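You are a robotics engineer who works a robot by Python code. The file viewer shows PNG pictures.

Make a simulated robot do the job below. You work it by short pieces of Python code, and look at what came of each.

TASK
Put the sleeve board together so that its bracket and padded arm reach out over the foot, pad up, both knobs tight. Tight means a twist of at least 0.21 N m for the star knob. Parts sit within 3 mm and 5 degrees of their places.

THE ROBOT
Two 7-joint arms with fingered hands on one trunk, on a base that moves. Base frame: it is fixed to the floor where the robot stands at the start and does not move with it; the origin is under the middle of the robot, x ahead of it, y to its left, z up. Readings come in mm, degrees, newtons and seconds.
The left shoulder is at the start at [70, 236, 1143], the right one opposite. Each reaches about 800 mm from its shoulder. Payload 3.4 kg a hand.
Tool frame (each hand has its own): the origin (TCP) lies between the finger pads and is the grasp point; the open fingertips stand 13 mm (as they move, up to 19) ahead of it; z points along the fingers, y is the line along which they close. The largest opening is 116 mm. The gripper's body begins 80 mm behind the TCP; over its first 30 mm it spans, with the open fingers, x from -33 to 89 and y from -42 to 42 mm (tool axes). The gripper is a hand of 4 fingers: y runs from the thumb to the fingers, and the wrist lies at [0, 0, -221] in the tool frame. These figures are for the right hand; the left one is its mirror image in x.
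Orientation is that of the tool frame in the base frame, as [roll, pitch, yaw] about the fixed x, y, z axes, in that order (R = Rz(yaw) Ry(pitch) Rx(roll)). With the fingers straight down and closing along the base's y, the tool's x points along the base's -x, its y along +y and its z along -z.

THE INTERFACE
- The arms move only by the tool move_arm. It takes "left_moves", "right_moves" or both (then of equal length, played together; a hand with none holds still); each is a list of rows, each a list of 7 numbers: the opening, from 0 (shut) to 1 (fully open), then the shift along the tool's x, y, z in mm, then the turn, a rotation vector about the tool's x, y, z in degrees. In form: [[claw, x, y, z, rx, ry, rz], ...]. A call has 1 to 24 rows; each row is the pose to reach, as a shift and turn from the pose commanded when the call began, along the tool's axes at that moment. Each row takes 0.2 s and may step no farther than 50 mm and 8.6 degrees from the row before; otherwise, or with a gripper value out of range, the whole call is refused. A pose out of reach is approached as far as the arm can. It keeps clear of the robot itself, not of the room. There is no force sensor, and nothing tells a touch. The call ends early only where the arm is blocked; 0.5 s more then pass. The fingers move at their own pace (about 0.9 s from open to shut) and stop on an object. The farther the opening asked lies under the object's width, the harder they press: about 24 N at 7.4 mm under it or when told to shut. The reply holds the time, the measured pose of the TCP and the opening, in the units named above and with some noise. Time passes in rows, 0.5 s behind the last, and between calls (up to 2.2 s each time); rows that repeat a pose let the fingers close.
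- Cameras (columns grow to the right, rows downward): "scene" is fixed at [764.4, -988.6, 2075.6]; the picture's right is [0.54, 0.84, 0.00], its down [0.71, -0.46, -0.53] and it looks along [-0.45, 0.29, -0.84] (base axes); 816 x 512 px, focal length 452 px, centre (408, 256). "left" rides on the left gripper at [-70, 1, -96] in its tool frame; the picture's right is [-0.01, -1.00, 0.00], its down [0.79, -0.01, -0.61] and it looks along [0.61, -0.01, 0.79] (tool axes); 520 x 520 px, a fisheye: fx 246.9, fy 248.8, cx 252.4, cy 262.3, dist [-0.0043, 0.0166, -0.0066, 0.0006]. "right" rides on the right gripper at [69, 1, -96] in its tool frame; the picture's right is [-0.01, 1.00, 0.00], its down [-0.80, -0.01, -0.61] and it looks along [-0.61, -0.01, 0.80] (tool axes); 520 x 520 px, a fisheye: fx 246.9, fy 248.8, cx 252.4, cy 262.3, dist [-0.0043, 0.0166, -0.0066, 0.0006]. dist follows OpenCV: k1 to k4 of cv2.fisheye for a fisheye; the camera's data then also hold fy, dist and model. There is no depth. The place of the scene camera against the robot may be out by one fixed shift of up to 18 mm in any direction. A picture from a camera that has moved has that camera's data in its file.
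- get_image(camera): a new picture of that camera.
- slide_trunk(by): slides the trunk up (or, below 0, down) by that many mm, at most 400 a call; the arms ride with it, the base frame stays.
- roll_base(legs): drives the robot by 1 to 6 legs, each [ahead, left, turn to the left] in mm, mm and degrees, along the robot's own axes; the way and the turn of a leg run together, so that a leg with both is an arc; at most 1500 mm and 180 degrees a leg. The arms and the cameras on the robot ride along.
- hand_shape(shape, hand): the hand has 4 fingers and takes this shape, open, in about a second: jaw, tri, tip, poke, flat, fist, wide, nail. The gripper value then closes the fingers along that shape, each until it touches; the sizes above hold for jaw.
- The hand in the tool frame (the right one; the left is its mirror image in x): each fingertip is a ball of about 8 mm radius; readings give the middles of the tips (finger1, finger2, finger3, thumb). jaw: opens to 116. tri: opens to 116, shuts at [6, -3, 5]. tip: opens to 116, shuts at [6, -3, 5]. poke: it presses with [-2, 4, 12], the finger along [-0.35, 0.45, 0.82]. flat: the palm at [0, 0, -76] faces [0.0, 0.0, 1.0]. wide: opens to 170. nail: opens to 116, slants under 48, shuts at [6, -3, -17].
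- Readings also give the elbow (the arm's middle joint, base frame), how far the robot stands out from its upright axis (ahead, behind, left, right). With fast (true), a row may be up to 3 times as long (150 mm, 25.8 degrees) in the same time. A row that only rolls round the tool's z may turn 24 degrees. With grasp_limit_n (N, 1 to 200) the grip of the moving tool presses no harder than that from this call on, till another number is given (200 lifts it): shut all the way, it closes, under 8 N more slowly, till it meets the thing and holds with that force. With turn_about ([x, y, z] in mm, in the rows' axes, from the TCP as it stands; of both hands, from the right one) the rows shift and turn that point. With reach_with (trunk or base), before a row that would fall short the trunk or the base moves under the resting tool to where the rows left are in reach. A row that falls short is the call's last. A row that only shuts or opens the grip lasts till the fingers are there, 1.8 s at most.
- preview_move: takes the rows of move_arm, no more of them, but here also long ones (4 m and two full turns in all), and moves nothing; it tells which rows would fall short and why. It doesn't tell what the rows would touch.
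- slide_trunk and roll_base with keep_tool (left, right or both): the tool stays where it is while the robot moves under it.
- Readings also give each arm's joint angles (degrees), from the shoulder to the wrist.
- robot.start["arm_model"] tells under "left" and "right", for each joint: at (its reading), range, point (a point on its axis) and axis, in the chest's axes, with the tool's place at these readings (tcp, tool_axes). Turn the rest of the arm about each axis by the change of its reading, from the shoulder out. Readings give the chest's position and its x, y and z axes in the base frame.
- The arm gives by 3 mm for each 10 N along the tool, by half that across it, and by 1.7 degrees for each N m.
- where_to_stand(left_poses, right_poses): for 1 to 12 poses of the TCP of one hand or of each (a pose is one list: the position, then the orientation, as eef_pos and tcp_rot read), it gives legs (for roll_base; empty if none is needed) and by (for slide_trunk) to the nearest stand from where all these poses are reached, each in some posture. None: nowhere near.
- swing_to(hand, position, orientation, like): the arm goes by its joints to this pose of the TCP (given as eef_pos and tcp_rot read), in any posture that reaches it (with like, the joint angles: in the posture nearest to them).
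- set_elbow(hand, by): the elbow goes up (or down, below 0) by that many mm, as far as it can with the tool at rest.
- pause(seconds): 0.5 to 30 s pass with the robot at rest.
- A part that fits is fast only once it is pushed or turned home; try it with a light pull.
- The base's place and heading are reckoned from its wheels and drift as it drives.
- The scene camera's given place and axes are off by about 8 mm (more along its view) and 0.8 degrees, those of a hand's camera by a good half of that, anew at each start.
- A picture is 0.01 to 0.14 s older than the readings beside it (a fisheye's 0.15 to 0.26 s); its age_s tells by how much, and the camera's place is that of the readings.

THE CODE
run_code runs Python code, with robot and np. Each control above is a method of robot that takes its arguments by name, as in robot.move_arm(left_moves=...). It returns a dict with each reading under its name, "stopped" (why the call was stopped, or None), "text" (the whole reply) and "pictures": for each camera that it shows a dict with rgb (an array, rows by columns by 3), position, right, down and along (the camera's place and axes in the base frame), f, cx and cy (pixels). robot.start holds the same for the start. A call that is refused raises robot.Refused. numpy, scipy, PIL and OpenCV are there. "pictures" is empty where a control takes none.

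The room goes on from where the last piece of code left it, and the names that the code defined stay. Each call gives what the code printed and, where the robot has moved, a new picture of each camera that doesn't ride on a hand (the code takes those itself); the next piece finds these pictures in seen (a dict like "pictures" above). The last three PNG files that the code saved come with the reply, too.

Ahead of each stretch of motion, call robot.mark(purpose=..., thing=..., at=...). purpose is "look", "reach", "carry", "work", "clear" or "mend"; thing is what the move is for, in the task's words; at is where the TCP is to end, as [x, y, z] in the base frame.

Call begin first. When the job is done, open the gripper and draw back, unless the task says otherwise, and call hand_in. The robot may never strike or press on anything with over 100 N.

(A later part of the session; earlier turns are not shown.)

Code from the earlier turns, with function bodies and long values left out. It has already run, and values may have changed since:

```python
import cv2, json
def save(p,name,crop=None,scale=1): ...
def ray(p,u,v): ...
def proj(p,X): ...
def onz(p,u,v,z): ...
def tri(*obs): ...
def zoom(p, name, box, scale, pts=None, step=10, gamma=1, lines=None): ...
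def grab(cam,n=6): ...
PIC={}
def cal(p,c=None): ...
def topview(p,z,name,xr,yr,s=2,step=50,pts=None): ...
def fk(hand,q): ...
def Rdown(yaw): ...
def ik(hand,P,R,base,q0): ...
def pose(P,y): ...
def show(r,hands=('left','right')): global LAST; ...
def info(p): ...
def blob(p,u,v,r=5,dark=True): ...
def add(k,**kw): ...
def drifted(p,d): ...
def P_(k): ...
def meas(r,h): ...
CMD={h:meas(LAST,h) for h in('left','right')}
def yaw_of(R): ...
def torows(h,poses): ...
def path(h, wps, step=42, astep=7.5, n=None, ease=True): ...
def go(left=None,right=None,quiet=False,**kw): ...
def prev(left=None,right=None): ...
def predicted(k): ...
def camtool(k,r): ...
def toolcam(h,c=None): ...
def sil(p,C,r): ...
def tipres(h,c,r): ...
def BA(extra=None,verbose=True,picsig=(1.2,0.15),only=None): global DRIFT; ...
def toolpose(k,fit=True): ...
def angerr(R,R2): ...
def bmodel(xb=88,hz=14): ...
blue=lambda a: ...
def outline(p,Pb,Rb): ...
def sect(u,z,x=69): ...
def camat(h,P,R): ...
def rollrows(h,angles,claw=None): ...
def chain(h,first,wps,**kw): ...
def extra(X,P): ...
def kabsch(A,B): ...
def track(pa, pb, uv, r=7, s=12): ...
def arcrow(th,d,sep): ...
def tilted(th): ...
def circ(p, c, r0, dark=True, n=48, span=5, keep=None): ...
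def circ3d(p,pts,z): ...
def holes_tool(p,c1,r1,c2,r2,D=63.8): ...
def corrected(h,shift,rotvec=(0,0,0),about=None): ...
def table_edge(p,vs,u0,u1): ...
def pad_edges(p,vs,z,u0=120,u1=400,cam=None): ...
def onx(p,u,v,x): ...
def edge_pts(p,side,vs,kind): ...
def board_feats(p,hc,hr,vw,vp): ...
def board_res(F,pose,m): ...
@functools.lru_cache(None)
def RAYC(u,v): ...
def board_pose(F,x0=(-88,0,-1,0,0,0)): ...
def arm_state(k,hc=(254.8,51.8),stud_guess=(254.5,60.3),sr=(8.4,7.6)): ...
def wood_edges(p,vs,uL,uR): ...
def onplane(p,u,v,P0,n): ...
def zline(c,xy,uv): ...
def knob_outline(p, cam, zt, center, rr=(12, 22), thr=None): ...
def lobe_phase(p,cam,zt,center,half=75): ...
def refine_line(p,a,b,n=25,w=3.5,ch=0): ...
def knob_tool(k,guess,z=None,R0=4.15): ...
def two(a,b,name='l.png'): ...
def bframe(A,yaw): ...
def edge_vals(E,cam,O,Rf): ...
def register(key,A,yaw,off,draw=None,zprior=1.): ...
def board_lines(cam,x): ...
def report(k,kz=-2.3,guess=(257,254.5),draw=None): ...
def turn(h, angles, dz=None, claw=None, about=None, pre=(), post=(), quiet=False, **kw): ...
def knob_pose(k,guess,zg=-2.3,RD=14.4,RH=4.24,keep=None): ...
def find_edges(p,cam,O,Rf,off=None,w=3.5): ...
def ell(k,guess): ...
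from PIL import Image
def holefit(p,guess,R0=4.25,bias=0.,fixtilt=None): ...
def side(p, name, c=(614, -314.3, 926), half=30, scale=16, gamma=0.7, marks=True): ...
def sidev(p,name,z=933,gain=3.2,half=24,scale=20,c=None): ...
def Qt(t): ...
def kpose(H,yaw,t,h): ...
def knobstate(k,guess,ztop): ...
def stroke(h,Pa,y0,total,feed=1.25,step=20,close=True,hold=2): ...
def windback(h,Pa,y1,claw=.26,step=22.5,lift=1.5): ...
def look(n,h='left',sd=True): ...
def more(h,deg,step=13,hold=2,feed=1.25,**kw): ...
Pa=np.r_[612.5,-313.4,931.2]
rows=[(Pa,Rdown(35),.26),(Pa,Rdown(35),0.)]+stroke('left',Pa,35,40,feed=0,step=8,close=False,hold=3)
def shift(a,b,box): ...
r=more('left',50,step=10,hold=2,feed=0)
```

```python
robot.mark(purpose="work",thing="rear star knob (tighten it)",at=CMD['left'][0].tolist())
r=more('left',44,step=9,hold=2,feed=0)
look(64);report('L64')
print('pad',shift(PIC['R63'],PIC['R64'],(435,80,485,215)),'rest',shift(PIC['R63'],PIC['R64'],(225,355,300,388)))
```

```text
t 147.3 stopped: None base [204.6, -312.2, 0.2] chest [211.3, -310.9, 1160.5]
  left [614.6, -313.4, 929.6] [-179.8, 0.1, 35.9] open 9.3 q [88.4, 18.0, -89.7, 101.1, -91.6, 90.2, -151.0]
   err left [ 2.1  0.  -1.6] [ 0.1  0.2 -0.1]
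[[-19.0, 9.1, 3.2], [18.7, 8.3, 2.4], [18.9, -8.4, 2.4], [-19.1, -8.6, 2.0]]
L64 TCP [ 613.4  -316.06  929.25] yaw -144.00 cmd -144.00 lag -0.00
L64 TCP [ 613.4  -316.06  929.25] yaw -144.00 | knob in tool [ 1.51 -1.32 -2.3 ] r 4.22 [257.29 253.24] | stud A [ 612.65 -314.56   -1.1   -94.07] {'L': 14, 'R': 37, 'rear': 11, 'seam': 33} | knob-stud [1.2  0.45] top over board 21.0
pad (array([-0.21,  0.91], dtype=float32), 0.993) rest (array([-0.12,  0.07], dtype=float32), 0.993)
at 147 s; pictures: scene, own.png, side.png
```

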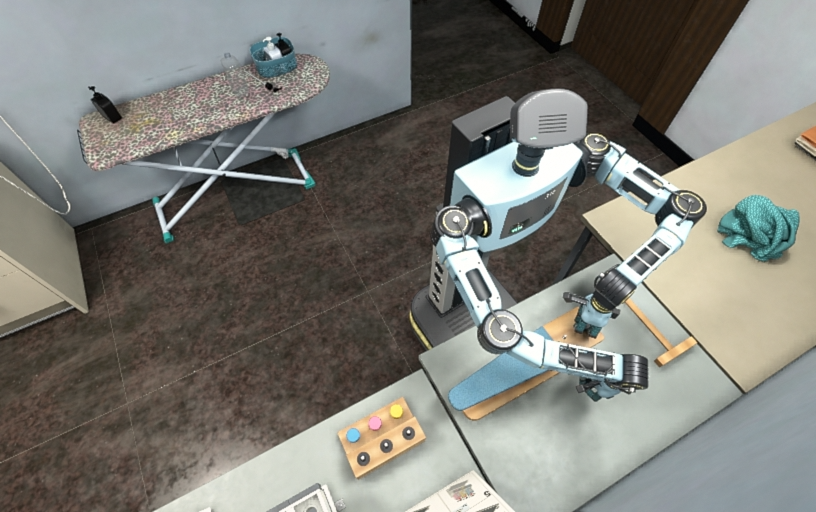

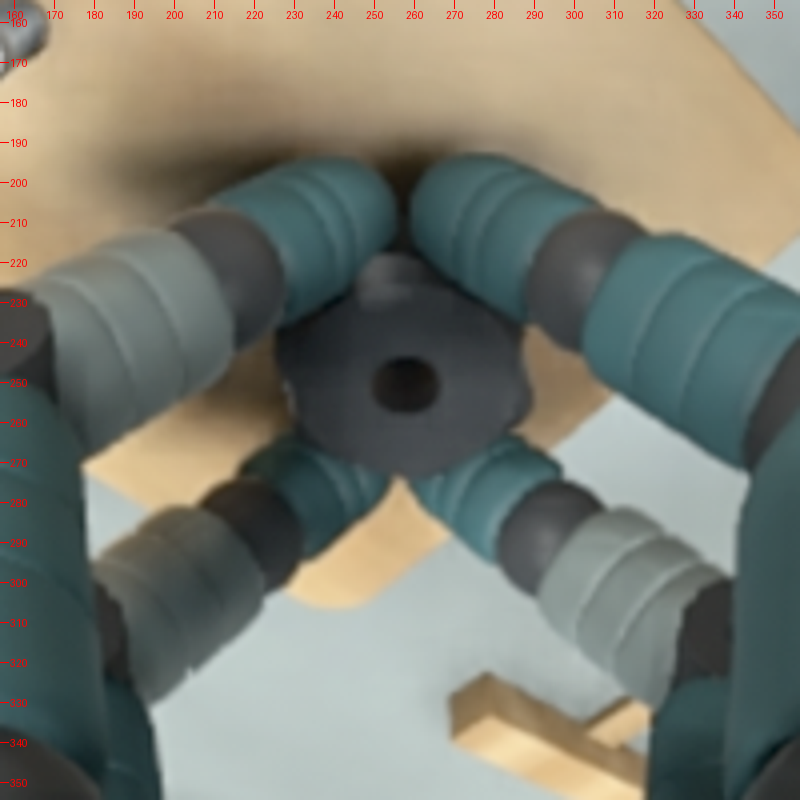

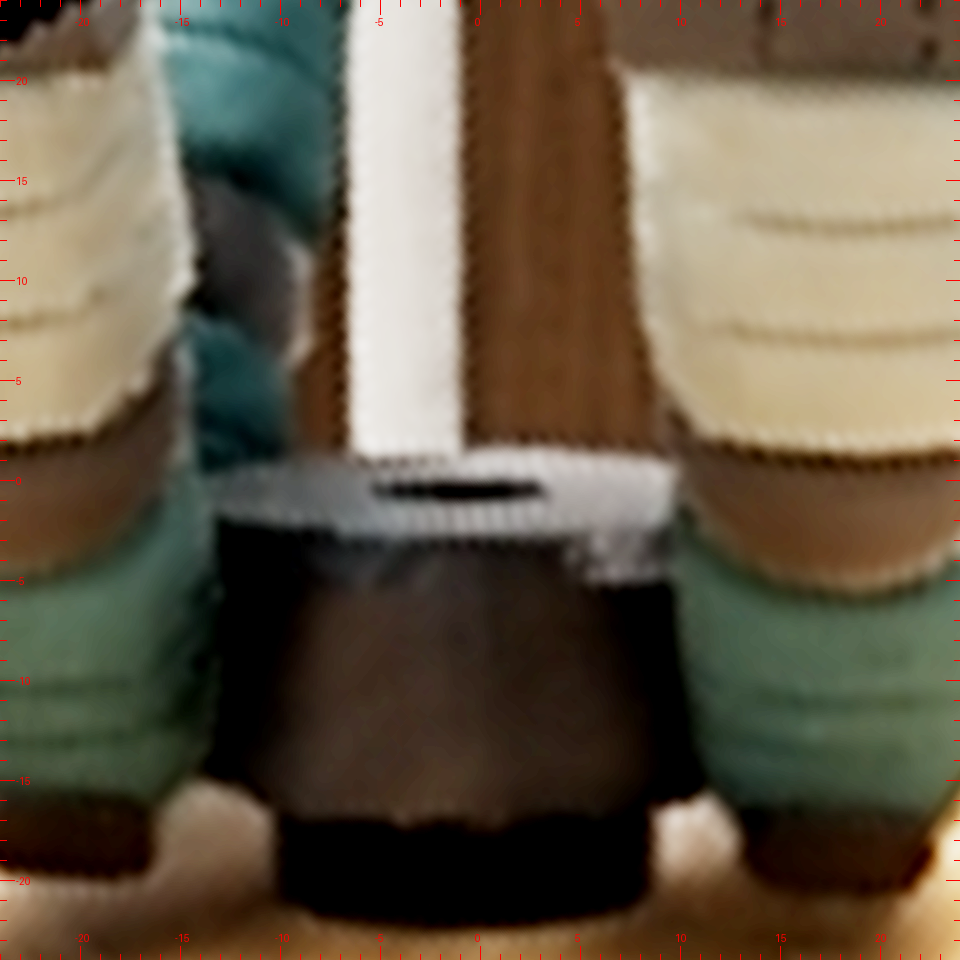

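```python
Pa=np.r_[612.4,-313.4,931.0]
P0,R0_=CMD['left']
rows=windback('left',Pa,164);rows[0]=(P0+[0,0,.5],R0_,.26);rows.insert(1,(P0+[0,0,.6],R0_,.26))
robot.mark(purpose="reach",thing="rear star knob (new grip to tighten it)",at=Pa.tolist())
r=go(left=rows);print(r['left_fingertips'])
look(65);knobstate('L65',(258,249),930.6)
Image.fromarray(PIC['L65']['rgb']).resize((1040,1040)).save('l65.png')
```

```text
t 152.6 stopped: None base [204.6, -312.1, 0.2] chest [211.3, -310.5, 1164.9]
  left [614.3, -313.3, 930.3] [-179.8, -0.2, -16.2] open 30.6 q [84.9, 17.9, -86.7, 101.2, -94.8, 92.7, 156.9]
   err left [ 1.9  0.1 -0.7] [ 0.14 -0.25 -0.2 ]
[[-18.9, 23.3, 5.2], [19.5, 23.3, 4.5], [19.1, -23.7, 4.9], [-17.7, -22.6, 5.9]]
L65 TCP [ 611.8  -316.53  928.94] yaw 163.96 cmd 164.00 lag -0.04
L65 yaw 164.0 knob in tool [ 0.06 -1.43 -1.66] r 4.17 world [ 612.25 -315.18  930.6 ] lobes [51.8  1.1 15.  21.6] rel 7.8
at 153 s; pictures: scene, own.png, side.png, l65.png
```

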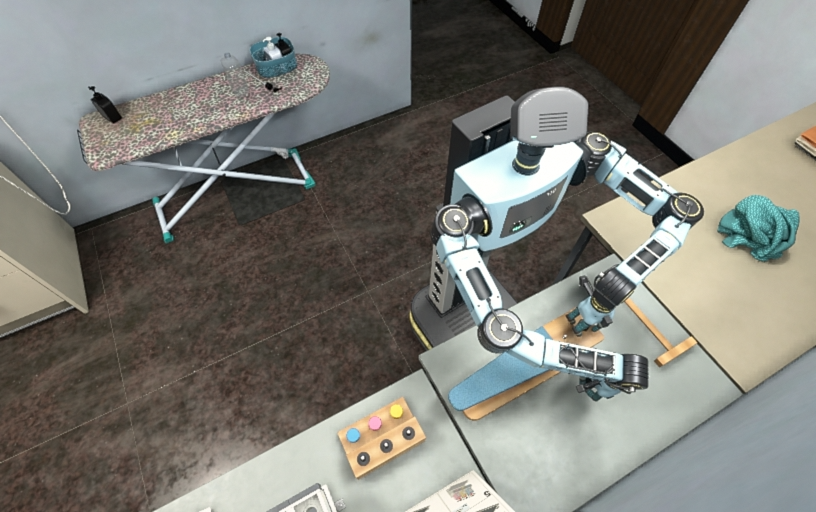

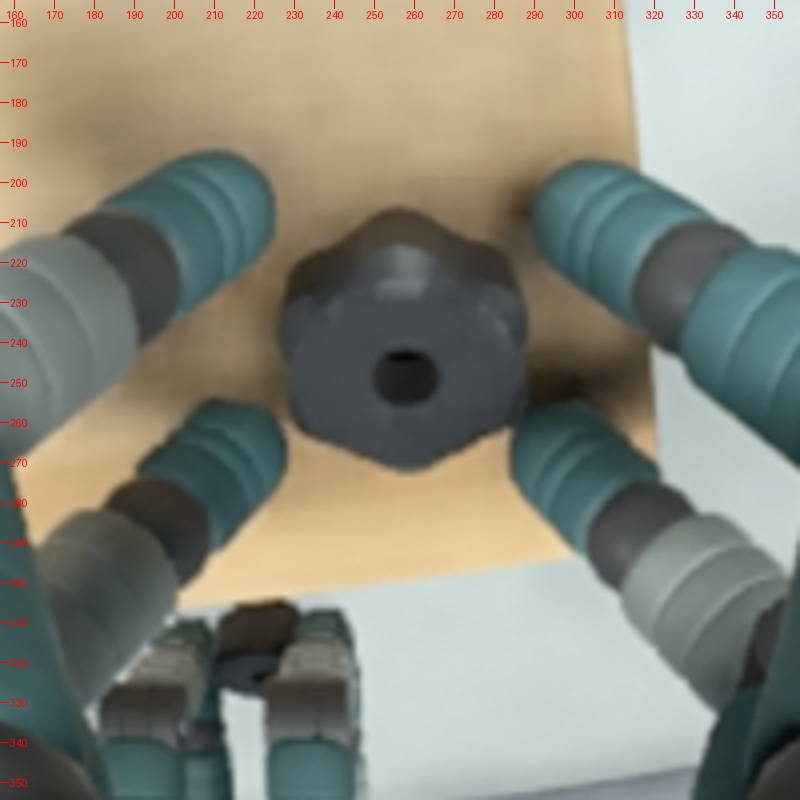

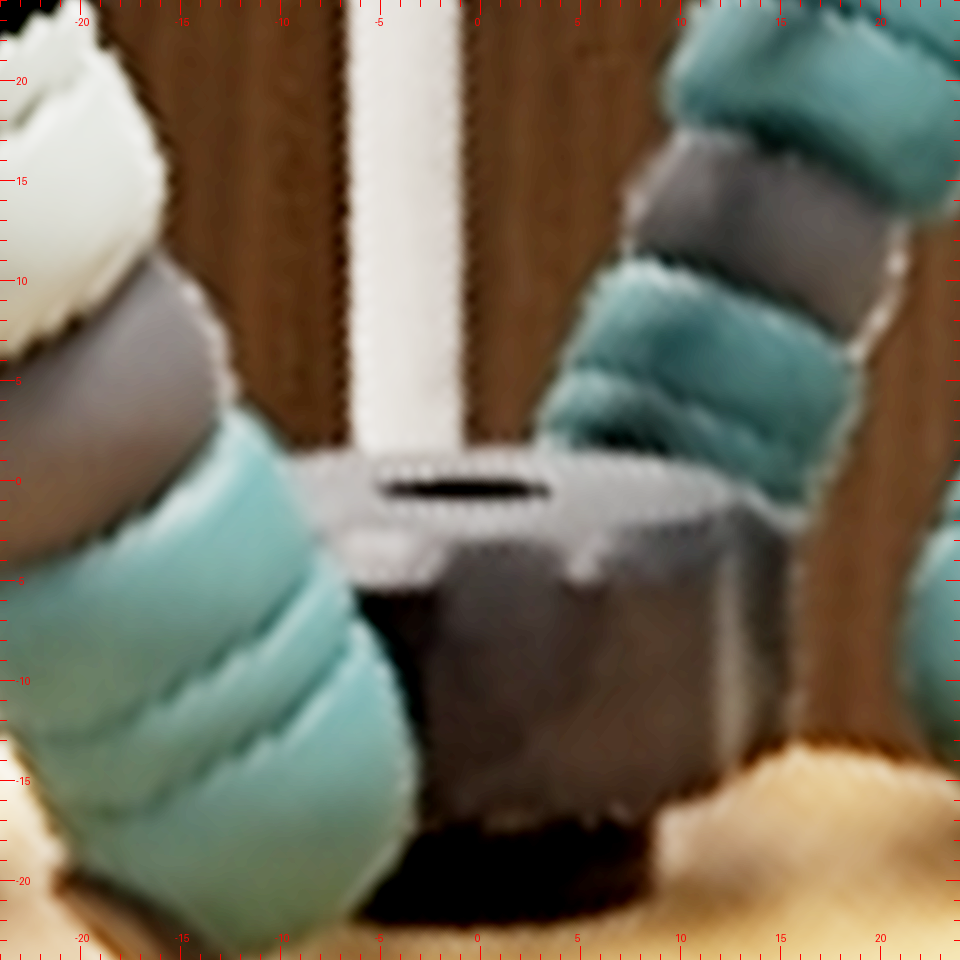

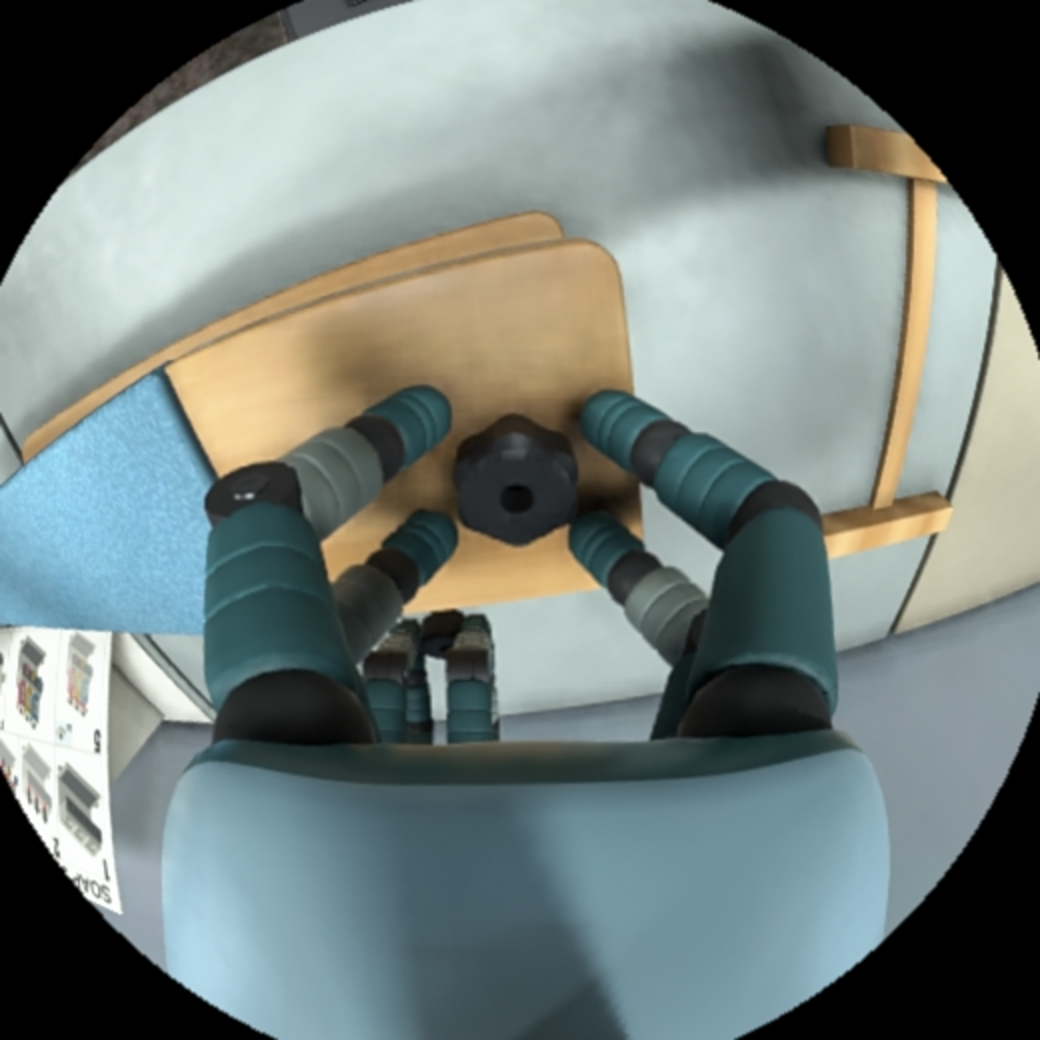

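```python
Pa=np.r_[612.2,-313.4,931.0]
robot.mark(purpose="work",thing="rear star knob (tighten it)",at=Pa.tolist())
rows=[(CMD['left'][0],CMD['left'][1],0.)]+stroke('left',Pa,164,126,feed=0,step=14,close=False,hold=2)
r=go(left=rows);print(r['left_fingertips'])
look(66);report('L66')
print('pad',shift(PIC['R64'],PIC['R66'],(435,80,485,215)),'rest',shift(PIC['R64'],PIC['R66'],(225,355,300,388)))
```

```text
t 157.3 stopped: None base [204.6, -312.1, 0.2] chest [212.0, -310.8, 1162.7]
  left [613.6, -314.3, 929.1] [179.8, 0.0, -142.0] open 8.8 q [86.5, 18.0, -88.5, 101.4, -93.3, 91.2, 31.2]
   err left [ 1.4 -0.9 -1.9] [0.16 0.12 0.  ]
[[-19.4, 8.7, 3.9], [18.7, 7.0, 3.9], [18.1, -9.2, 3.1], [-19.9, -8.0, 1.9]]
L66 TCP [ 613.56 -313.7   928.47] yaw 38.00 cmd 38.00 lag -0.00
L66 TCP [ 613.56 -313.7   928.47] yaw 38.00 | knob in tool [ 1.53 -1.39 -2.3 ] r 4.21 [257.37 253.27] | stud A [ 614.41 -315.34   -1.58  -94.34] {'L': 37, 'R': 25, 'rear': 16, 'seam': 6} | knob-stud [-1.2  -0.41] top over board 20.8
pad (array([ 0.14, -0.11], dtype=float32), 0.996) rest (array([0.27, 0.07], dtype=float32), 0.982)
at 157 s; pictures: scene, own.png, side.png
```

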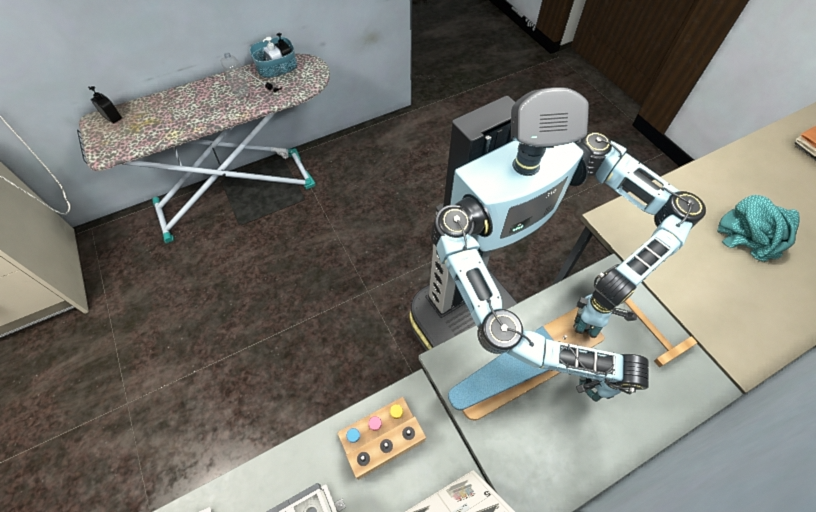

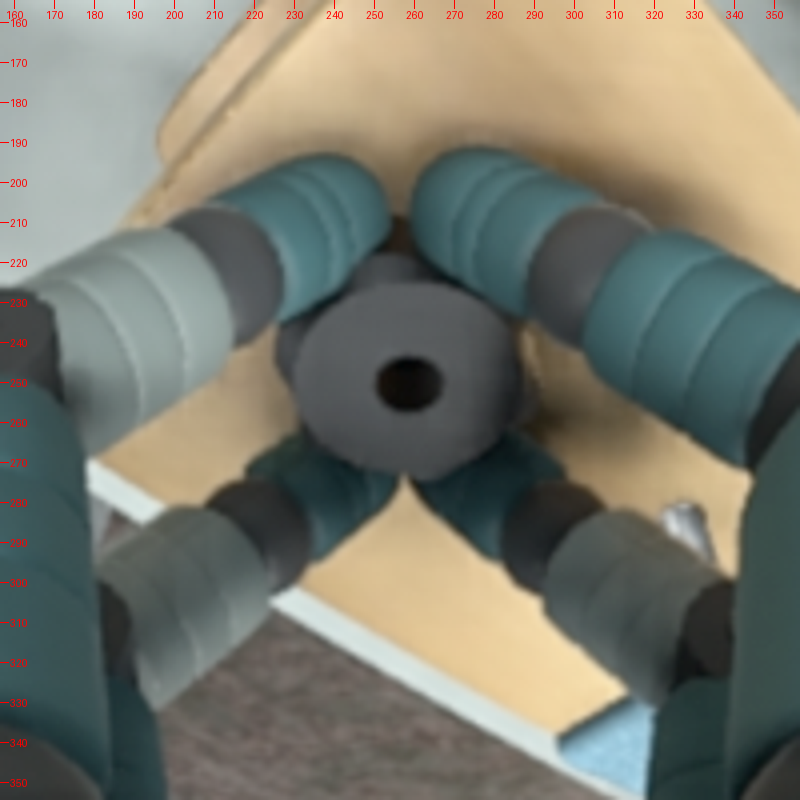

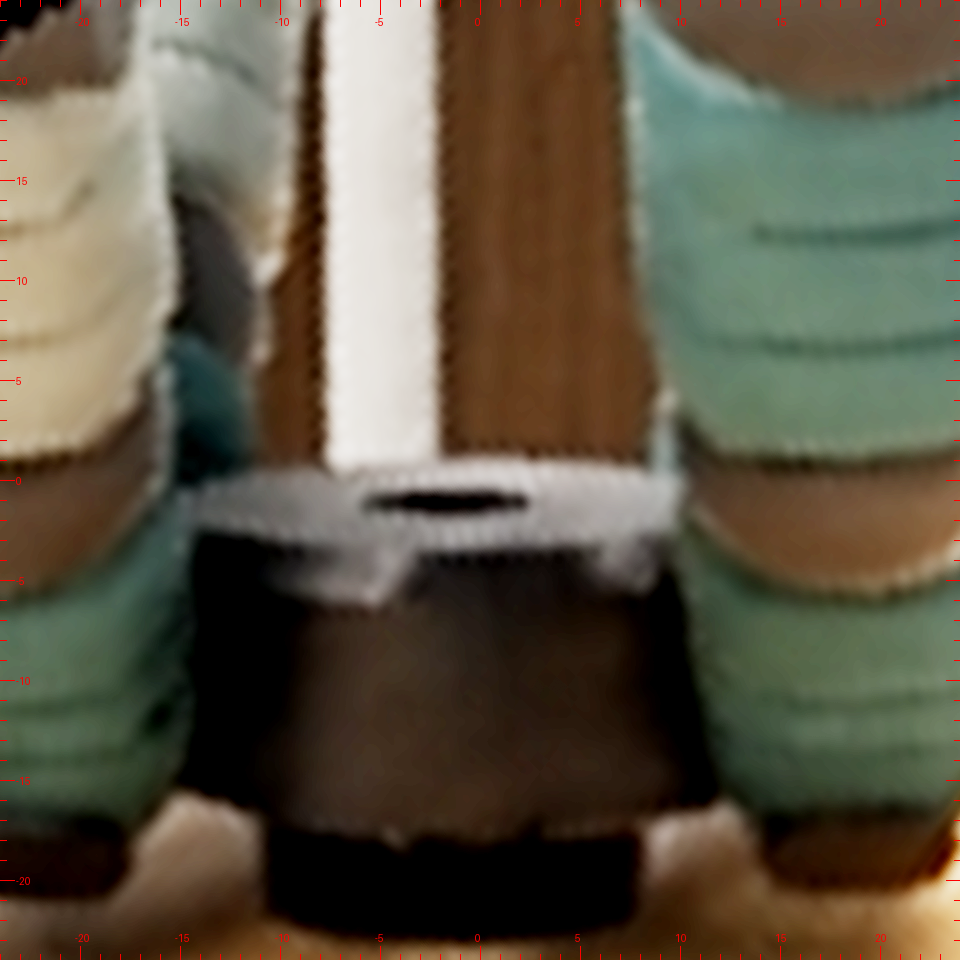

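```python
ks=['R45','R53','R58','R60','R62','R64','R66']
boxes={'rest':(225,355,300,388),'foot edge':(300,20,325,150),'pad':(440,90,490,205),'studB':(490,235,518,268),'arm edge':(405,215,450,300)}
for k in ks[1:]:
    out={}
    for n,b in boxes.items():
        try: out[n]=shift(PIC['R45'],PIC[k],b)[0]
        except Exception as e: out[n]=None
    print(k,out)
ims=[]
for k in ['R45','R58','R66']:
    a=PIC[k]['rgb'];a=(255*(a/255.)**.6).astype(np.uint8)
    ims.append(np.array(Image.fromarray(a).crop((405,230,520,390)).resize((690,960),Image.BICUBIC)))
Image.fromarray(np.hstack(ims)).save('kn.png')
d=np.clip(128+2.5*(PIC['R66']['rgb'].astype(float).mean(2)*PIC['R45']['rgb'][:200].mean()/PIC['R66']['rgb'][:200].mean()-PIC['R45']['rgb'].astype(float).mean(2)),0,255).astype(np.uint8)
Image.fromarray(d).resize((1040,1040),Image.BICUBIC).save('diff.png')
```

```text
R53 {'rest': array([-0.43, -0.04], dtype=float32), 'foot edge': array([-0.12, -0.12], dtype=float32), 'pad': array([0.48, 0.88], dtype=float32), 'studB': array([-0.13,  0.63], dtype=float32), 'arm edge': array([0.16, 0.45], dtype=float32)}
R58 {'rest': array([-0.29, -0.04], dtype=float32), 'foot edge': array([ 0.03, -0.44], dtype=float32), 'pad': array([0.84, 1.49], dtype=float32), 'studB': array([-0.32,  0.87], dtype=float32), 'arm edge': array([-0.03,  1.47], dtype=float32)}
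R60 {'rest': array([-0.32, -0.08], dtype=float32), 'foot edge': array([-0.27,  0.01], dtype=float32), 'pad': array([0.27, 0.96], dtype=float32), 'studB': array([-0.69,  0.7 ], dtype=float32), 'arm edge': array([ 0.32, -1.67], dtype=float32)}
R62 {'rest': array([-0.16,  0.03], dtype=float32), 'foot edge': array([ 0.03, -1.73], dtype=float32), 'pad': array([1.07, 0.97], dtype=float32), 'studB': array([0.03, 0.54], dtype=float32), 'arm edge': array([-0.12,  2.45], dtype=float32)}
R64 {'rest': array([-0.26, -0.  ], dtype=float32), 'foot edge': array([ 0.64, -0.45], dtype=float32), 'pad': array([1.3 , 1.94], dtype=float32), 'studB': array([-0.03,  0.96], dtype=float32), 'arm edge': array([0.11, 2.42], dtype=float32)}
R66 {'rest': array([0.01, 0.1 ], dtype=float32), 'foot edge': array([-0.04, -5.72], dtype=float32), 'pad': array([1.49, 1.9 ], dtype=float32), 'studB': array([-0.16,  1.03], dtype=float32), 'arm edge': array([0.24, 0.87], dtype=float32)}
at 157 s; pictures: diff.png
```

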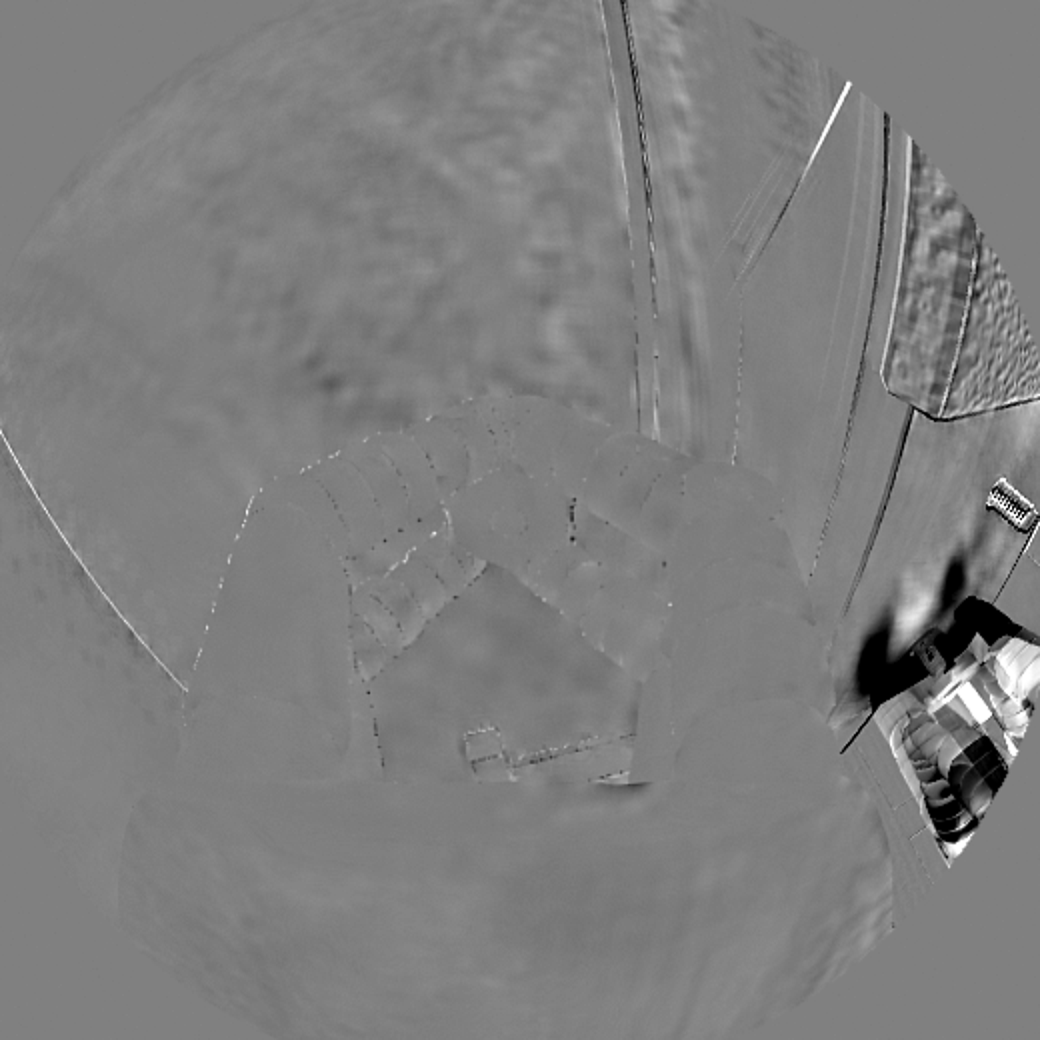

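```python
robot.mark(purpose="work",thing="rear star knob (tighten it)",at=CMD['left'][0].tolist())
r=more('left',88,step=13,hold=2,feed=0)
look(67);report('L67')
print('pad',shift(PIC['R66'],PIC['R67'],(435,80,485,215)),'rest',shift(PIC['R66'],PIC['R67'],(225,355,300,388)),'stud',shift(PIC['R66'],PIC['R67'],boxes['studB']))
```

```text
t 159.5 stopped: None base [204.6, -312.1, 0.2] chest [211.9, -310.5, 1162.8]
  left [613.7, -314.1, 930.5] [180.0, -0.2, 130.0] open 8.4 q [87.4, 18.0, -89.3, 101.2, -92.5, 90.6, -56.9]
   err left [ 1.5 -0.7 -0.5] [0.15 0.13 0.  ]
[[-19.4, 8.7, 3.9], [19.0, 6.1, 2.2], [19.3, -8.0, 2.2], [-19.9, -8.0, 1.9]]
L67 TCP [ 613.87 -313.93  930.29] yaw -49.98 cmd -50.00 lag 0.02
L67 TCP [ 613.87 -313.93  930.29] yaw -49.98 | knob in tool [ 1.59 -1.52 -2.3 ] r 4.19 [257.5  253.33] | stud A [ 612.   -314.62    0.56  -94.98] {'L': 37, 'R': 17, 'seam': 33} | knob-stud [-0.31  0.93] top over board 20.4
pad (array([1.96, 0.16], dtype=float32), 0.978) rest (array([-0.17, -0.09], dtype=float32), 0.989) stud (array([ 1.81, -0.69], dtype=float32), 0.971)
at 160 s; pictures: scene, own.png, side.png
```

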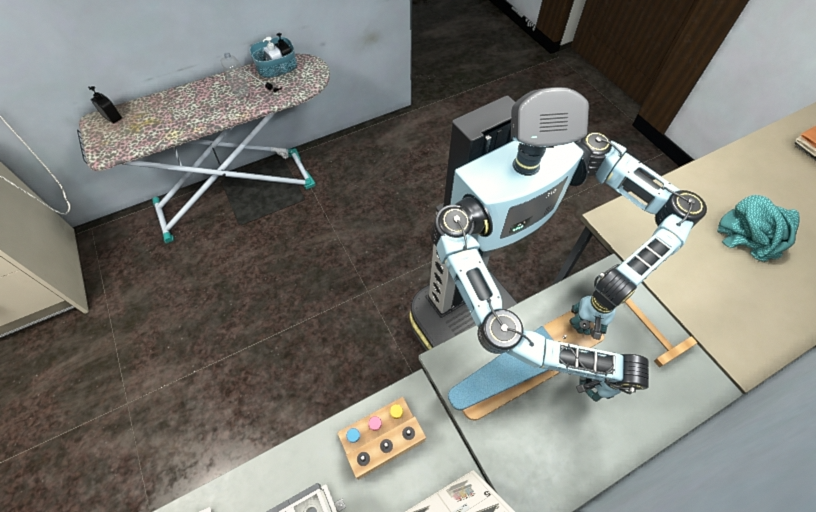

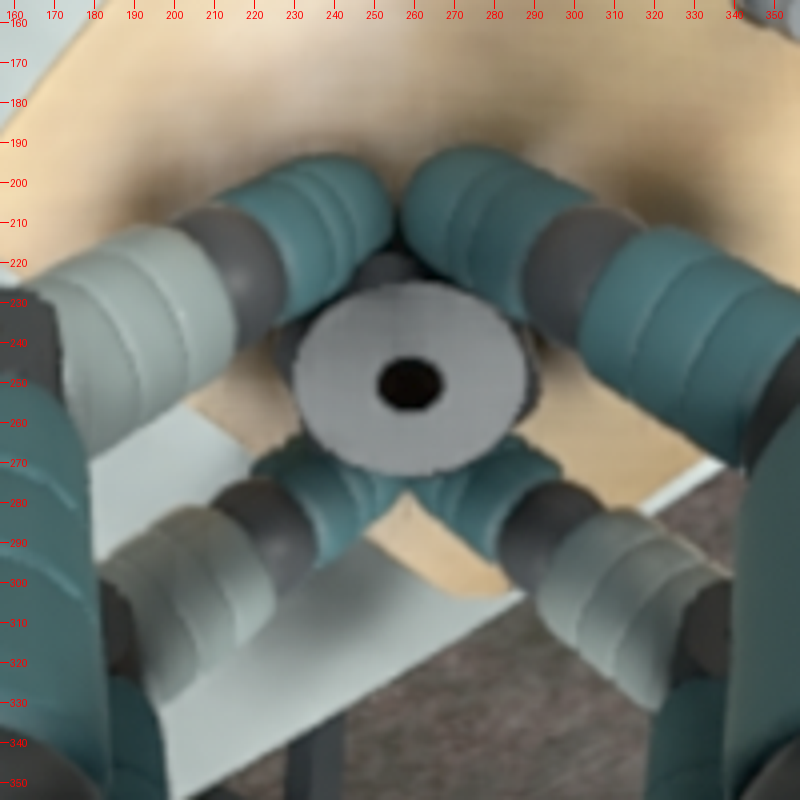

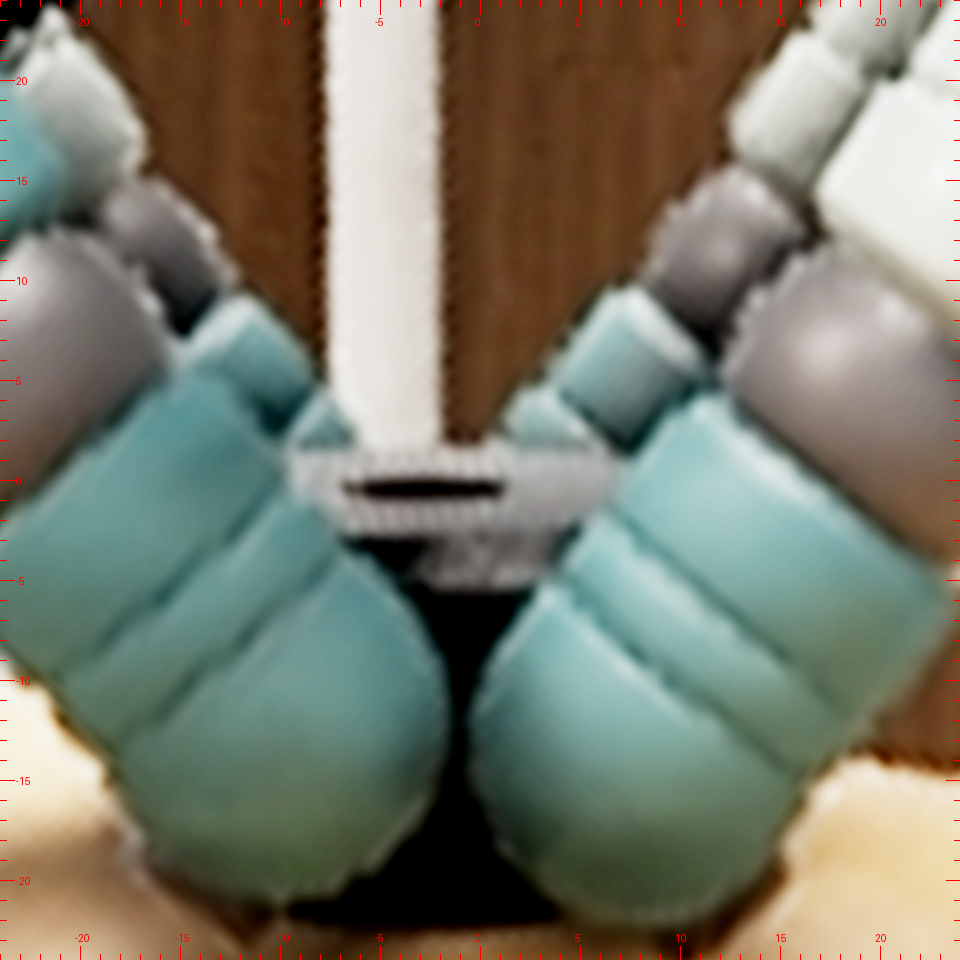

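```python
P,R=CMD['left'];Pa=np.r_[P[:2],928.3]
robot.mark(purpose="work",thing="rear star knob (tighten it)",at=Pa.tolist())
rows=[((P+Pa)/2,R,0.)]+stroke('left',Pa,yaw_of(R),48,feed=0,step=10,close=False,hold=2)
r=go(left=rows);print(r['left_fingertips'])
look(68);report('L68')
print('pad',shift(PIC['R67'],PIC['R68'],(435,80,485,215)),'rest',shift(PIC['R67'],PIC['R68'],(225,355,300,388)),'stud',shift(PIC['R67'],PIC['R68'],boxes['studB']))
```

```text
t 161.9 stopped: None base [204.6, -312.1, 0.2] chest [211.9, -310.7, 1162.8]
  left [614.3, -314.8, 929.1] [179.9, 0.0, 82.3] open 8.3 q [87.7, 18.0, -89.8, 101.4, -92.7, 89.8, -104.5]
   err left [ 2.1 -1.4  0.8] [-0.01 -0.1   0.3 ]
[[-19.4, 8.7, 3.9], [19.0, 6.1, 2.2], [19.3, -8.0, 2.2], [-21.4, -7.0, 1.5]]
L68 TCP [ 614.67 -316.49  928.18] yaw -97.82 cmd -98.00 lag 0.18
L68 TCP [ 614.67 -316.49  928.18] yaw -97.82 | knob in tool [ 1.65 -1.51 -2.3 ] r 4.17 [257.09 253.78] | stud A [ 612.28 -315.39   -1.51  -94.15] {'L': 22, 'R': 28, 'seam': 33} | knob-stud [1.11 0.75] top over board 20.4
pad (array([-0.32, -2.14], dtype=float32), 0.979) rest (array([ 0.05, -0.03], dtype=float32), 0.999) stud (array([-0.21, -2.17], dtype=float32), 0.939)
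at 162 s; pictures: scene, own.png, side.png
```

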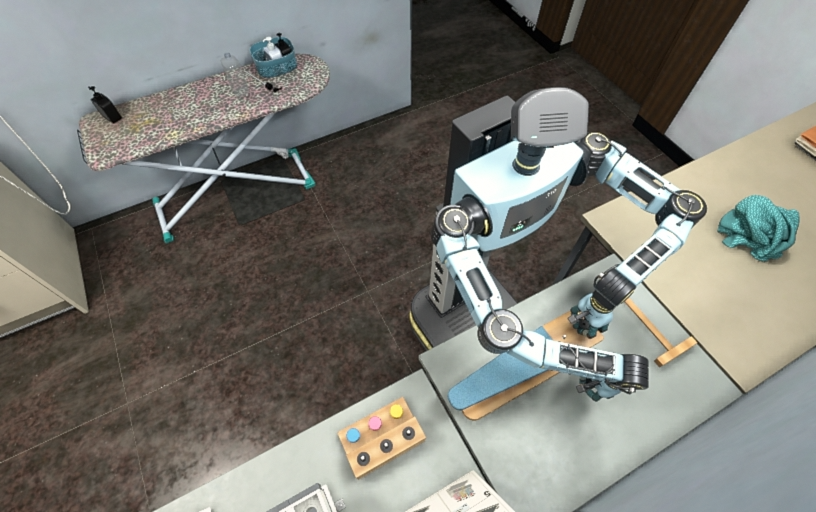

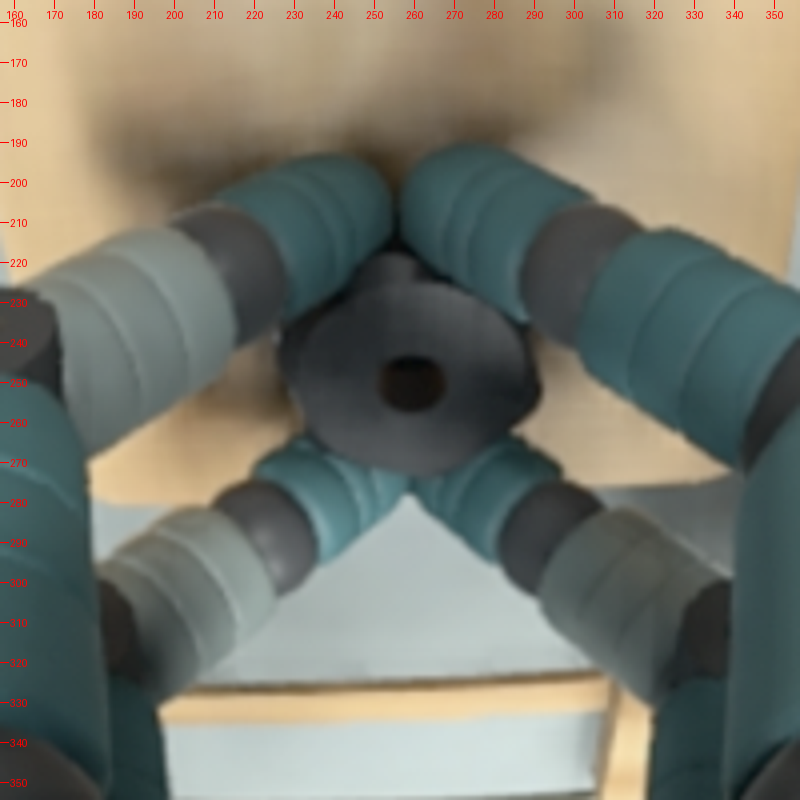

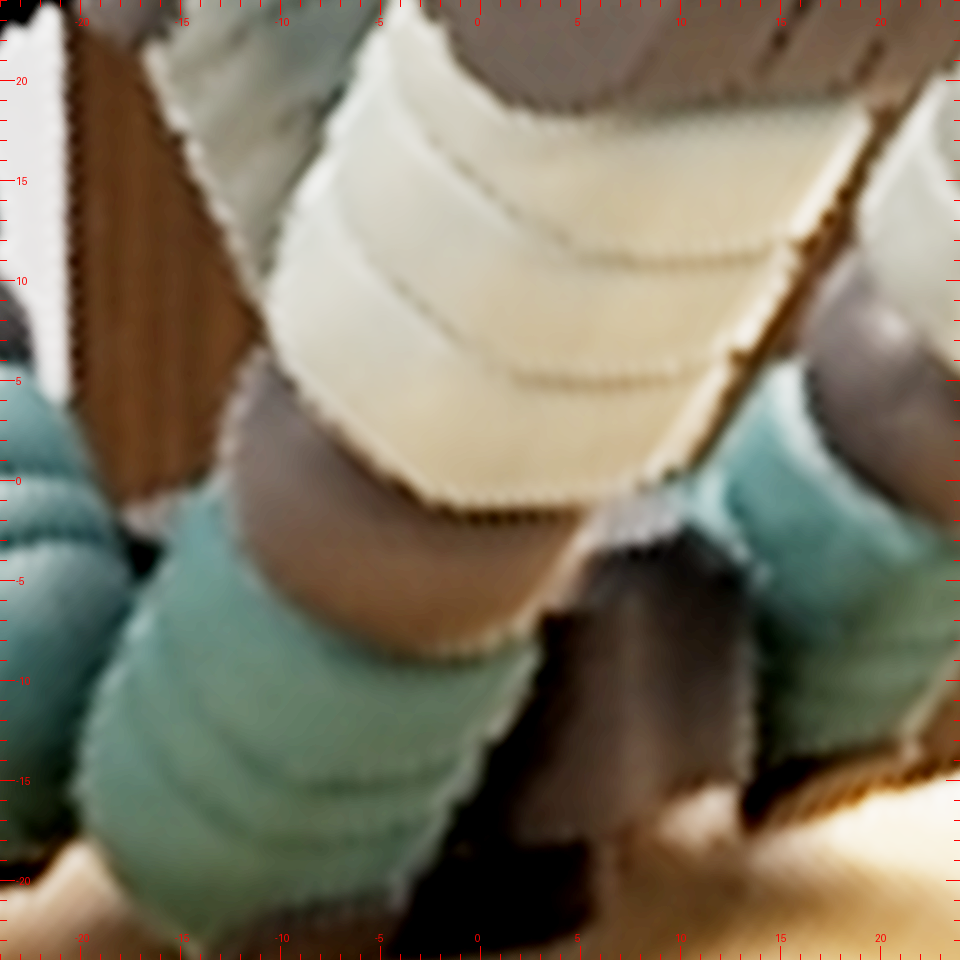

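```python
robot.mark(purpose="work",thing="rear star knob (tighten it)",at=CMD['left'][0].tolist())
r=more('left',46,step=10,hold=2,feed=0)
look(69);report('L69')
print('pad',shift(PIC['R68'],PIC['R69'],(435,80,485,215)),'rest',shift(PIC['R68'],PIC['R69'],(225,355,300,388)),'stud',shift(PIC['R68'],PIC['R69'],boxes['studB']))
```

```text
t 163.8 stopped: None base [204.6, -312.2, 0.2] chest [211.4, -311.7, 1164.0]
  left [613.6, -315.6, 927.3] [-179.8, -0.2, 35.9] open 5.9 q [88.1, 17.9, -90.2, 101.4, -92.4, 89.6, -150.6]
   err left [ 1.4 -2.2 -1. ] [ 0.28 -0.04 -0.1 ]
[[-19.6, 7.8, 3.4], [18.7, 4.3, 2.5], [19.3, -8.0, 2.2], [-21.1, -0.3, -0.7]]
L69 TCP [ 612.98 -317.43  927.32] yaw -144.08 cmd -144.00 lag -0.08
L69 TCP [ 612.98 -317.43  927.32] yaw -144.08 | knob in tool [ 2.5  -1.56 -2.3 ] r 3.74 [257.21 254.37] | stud A [ 610.91 -314.32   -2.25  -94.36] {'L': 13, 'R': 37, 'rear': 11, 'seam': 33} | knob-stud [ 3.17 -0.4 ] top over board 20.3
pad (array([1.07, 4.1 ], dtype=float32), 0.979) rest (array([0.16, 0.05], dtype=float32), 0.993) stud (array([-0.34,  1.96], dtype=float32), 0.93)
at 164 s; pictures: scene, own.png, side.png
```

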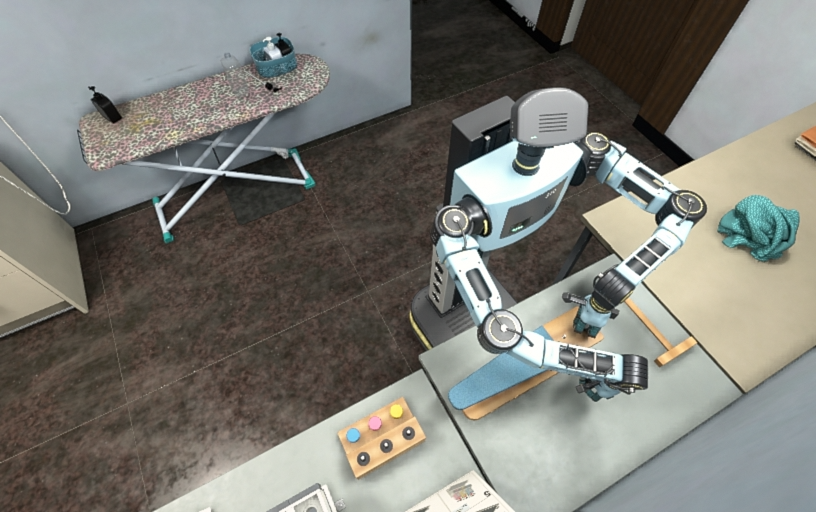

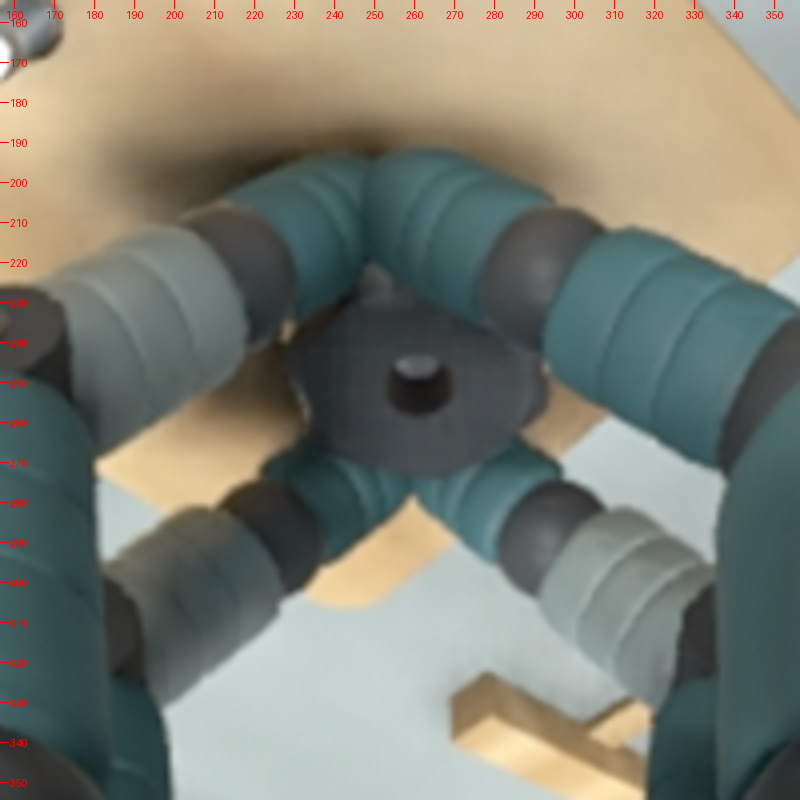

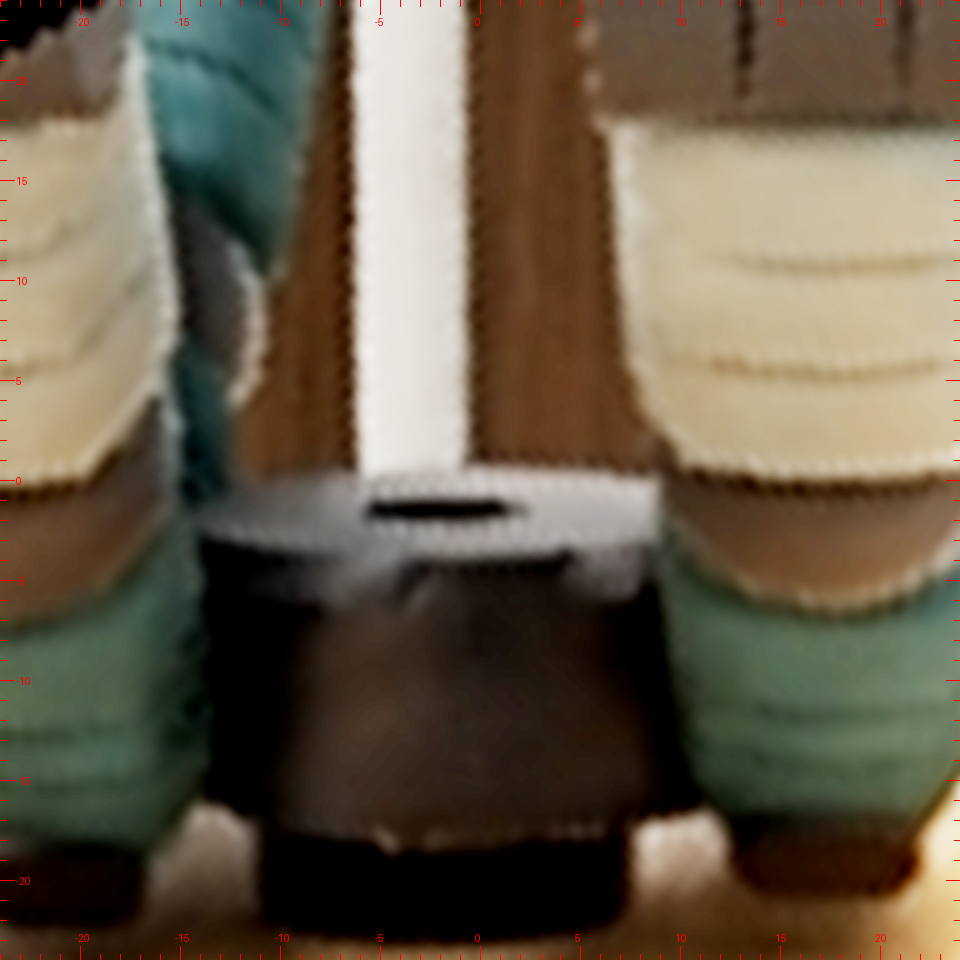

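```python
Pa=np.r_[611.8,-313.0,930.0]
P0,R0_=CMD['left']
rows=windback('left',Pa,167);rows[0]=(P0+[0,0,1.5],R0_,.26);rows.insert(1,(P0+[0,0,1.8],R0_,.26))
robot.mark(purpose="reach",thing="rear star knob (new grip to tighten it)",at=Pa.tolist())
r=go(left=rows);print(r['left_fingertips'])
look(70);knobstate('L70',(258,249),toolpose('L70',False)[0][2]-.5);report('L70',guess=(258,249),kz=.5)
print('pad',shift(PIC['R69'],PIC['R70'],(435,80,485,215)),'rest',shift(PIC['R69'],PIC['R70'],(225,355,300,388)),'stud',shift(PIC['R69'],PIC['R70'],boxes['studB']))
def wide(p,name,c=(625,-370,885),half=80,scale=6):
    im,rt,up,D=side(p,None,c=c,half=half,scale=scale,gamma=.6,marks=False);return im
Image.fromarray(np.hstack([wide(PIC['R45'],None),wide(PIC['R70'],None)])).save('wide.png')
```

```text
t 168.3 stopped: None base [204.6, -312.1, 0.2] chest [209.2, -311.3, 1155.0]
  left [612.9, -313.2, 931.5] [-179.7, -0.1, -13.2] open 31.1 q [87.9, 18.0, -88.0, 101.6, -92.0, 91.9, 160.2]
   err left [ 1.1 -0.2  1.5] [ 0.27 -0.17 -0.2 ]
[[-18.9, 23.4, 5.3], [19.5, 23.7, 5.1], [19.4, -22.7, 4.7], [-18.1, -24.1, 5.2]]
L70 TCP [ 612.06 -315.4   930.76] yaw 166.83 cmd 167.00 lag -0.17
L70 yaw 166.8 knob in tool [ 1.86 -1.22  0.5 ] r 4.23 world [ 614.15 -314.64  930.26] lobes [ 0.4  0.4 12.3 21.4] rel 13.5
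L70 TCP [ 612.06 -315.4   930.76] yaw 166.83 | knob in tool [ 1.86 -1.22  0.5 ] r 4.23 [257.9  248.93] | stud A [ 610.69 -312.88   -2.87  -93.27] {'L': 17, 'R': 37, 'rear': 13, 'seam': 14} | knob-stud [ 3.46 -1.75] top over board 21.5
pad (array([-0.11,  3.46], dtype=float32), 0.944) rest (array([-0.39, -0.15], dtype=float32), 0.955) stud (array([-0.9 ,  1.49], dtype=float32), 0.823)
at 168 s; pictures: scene, own.png, side.png, wide.png
```

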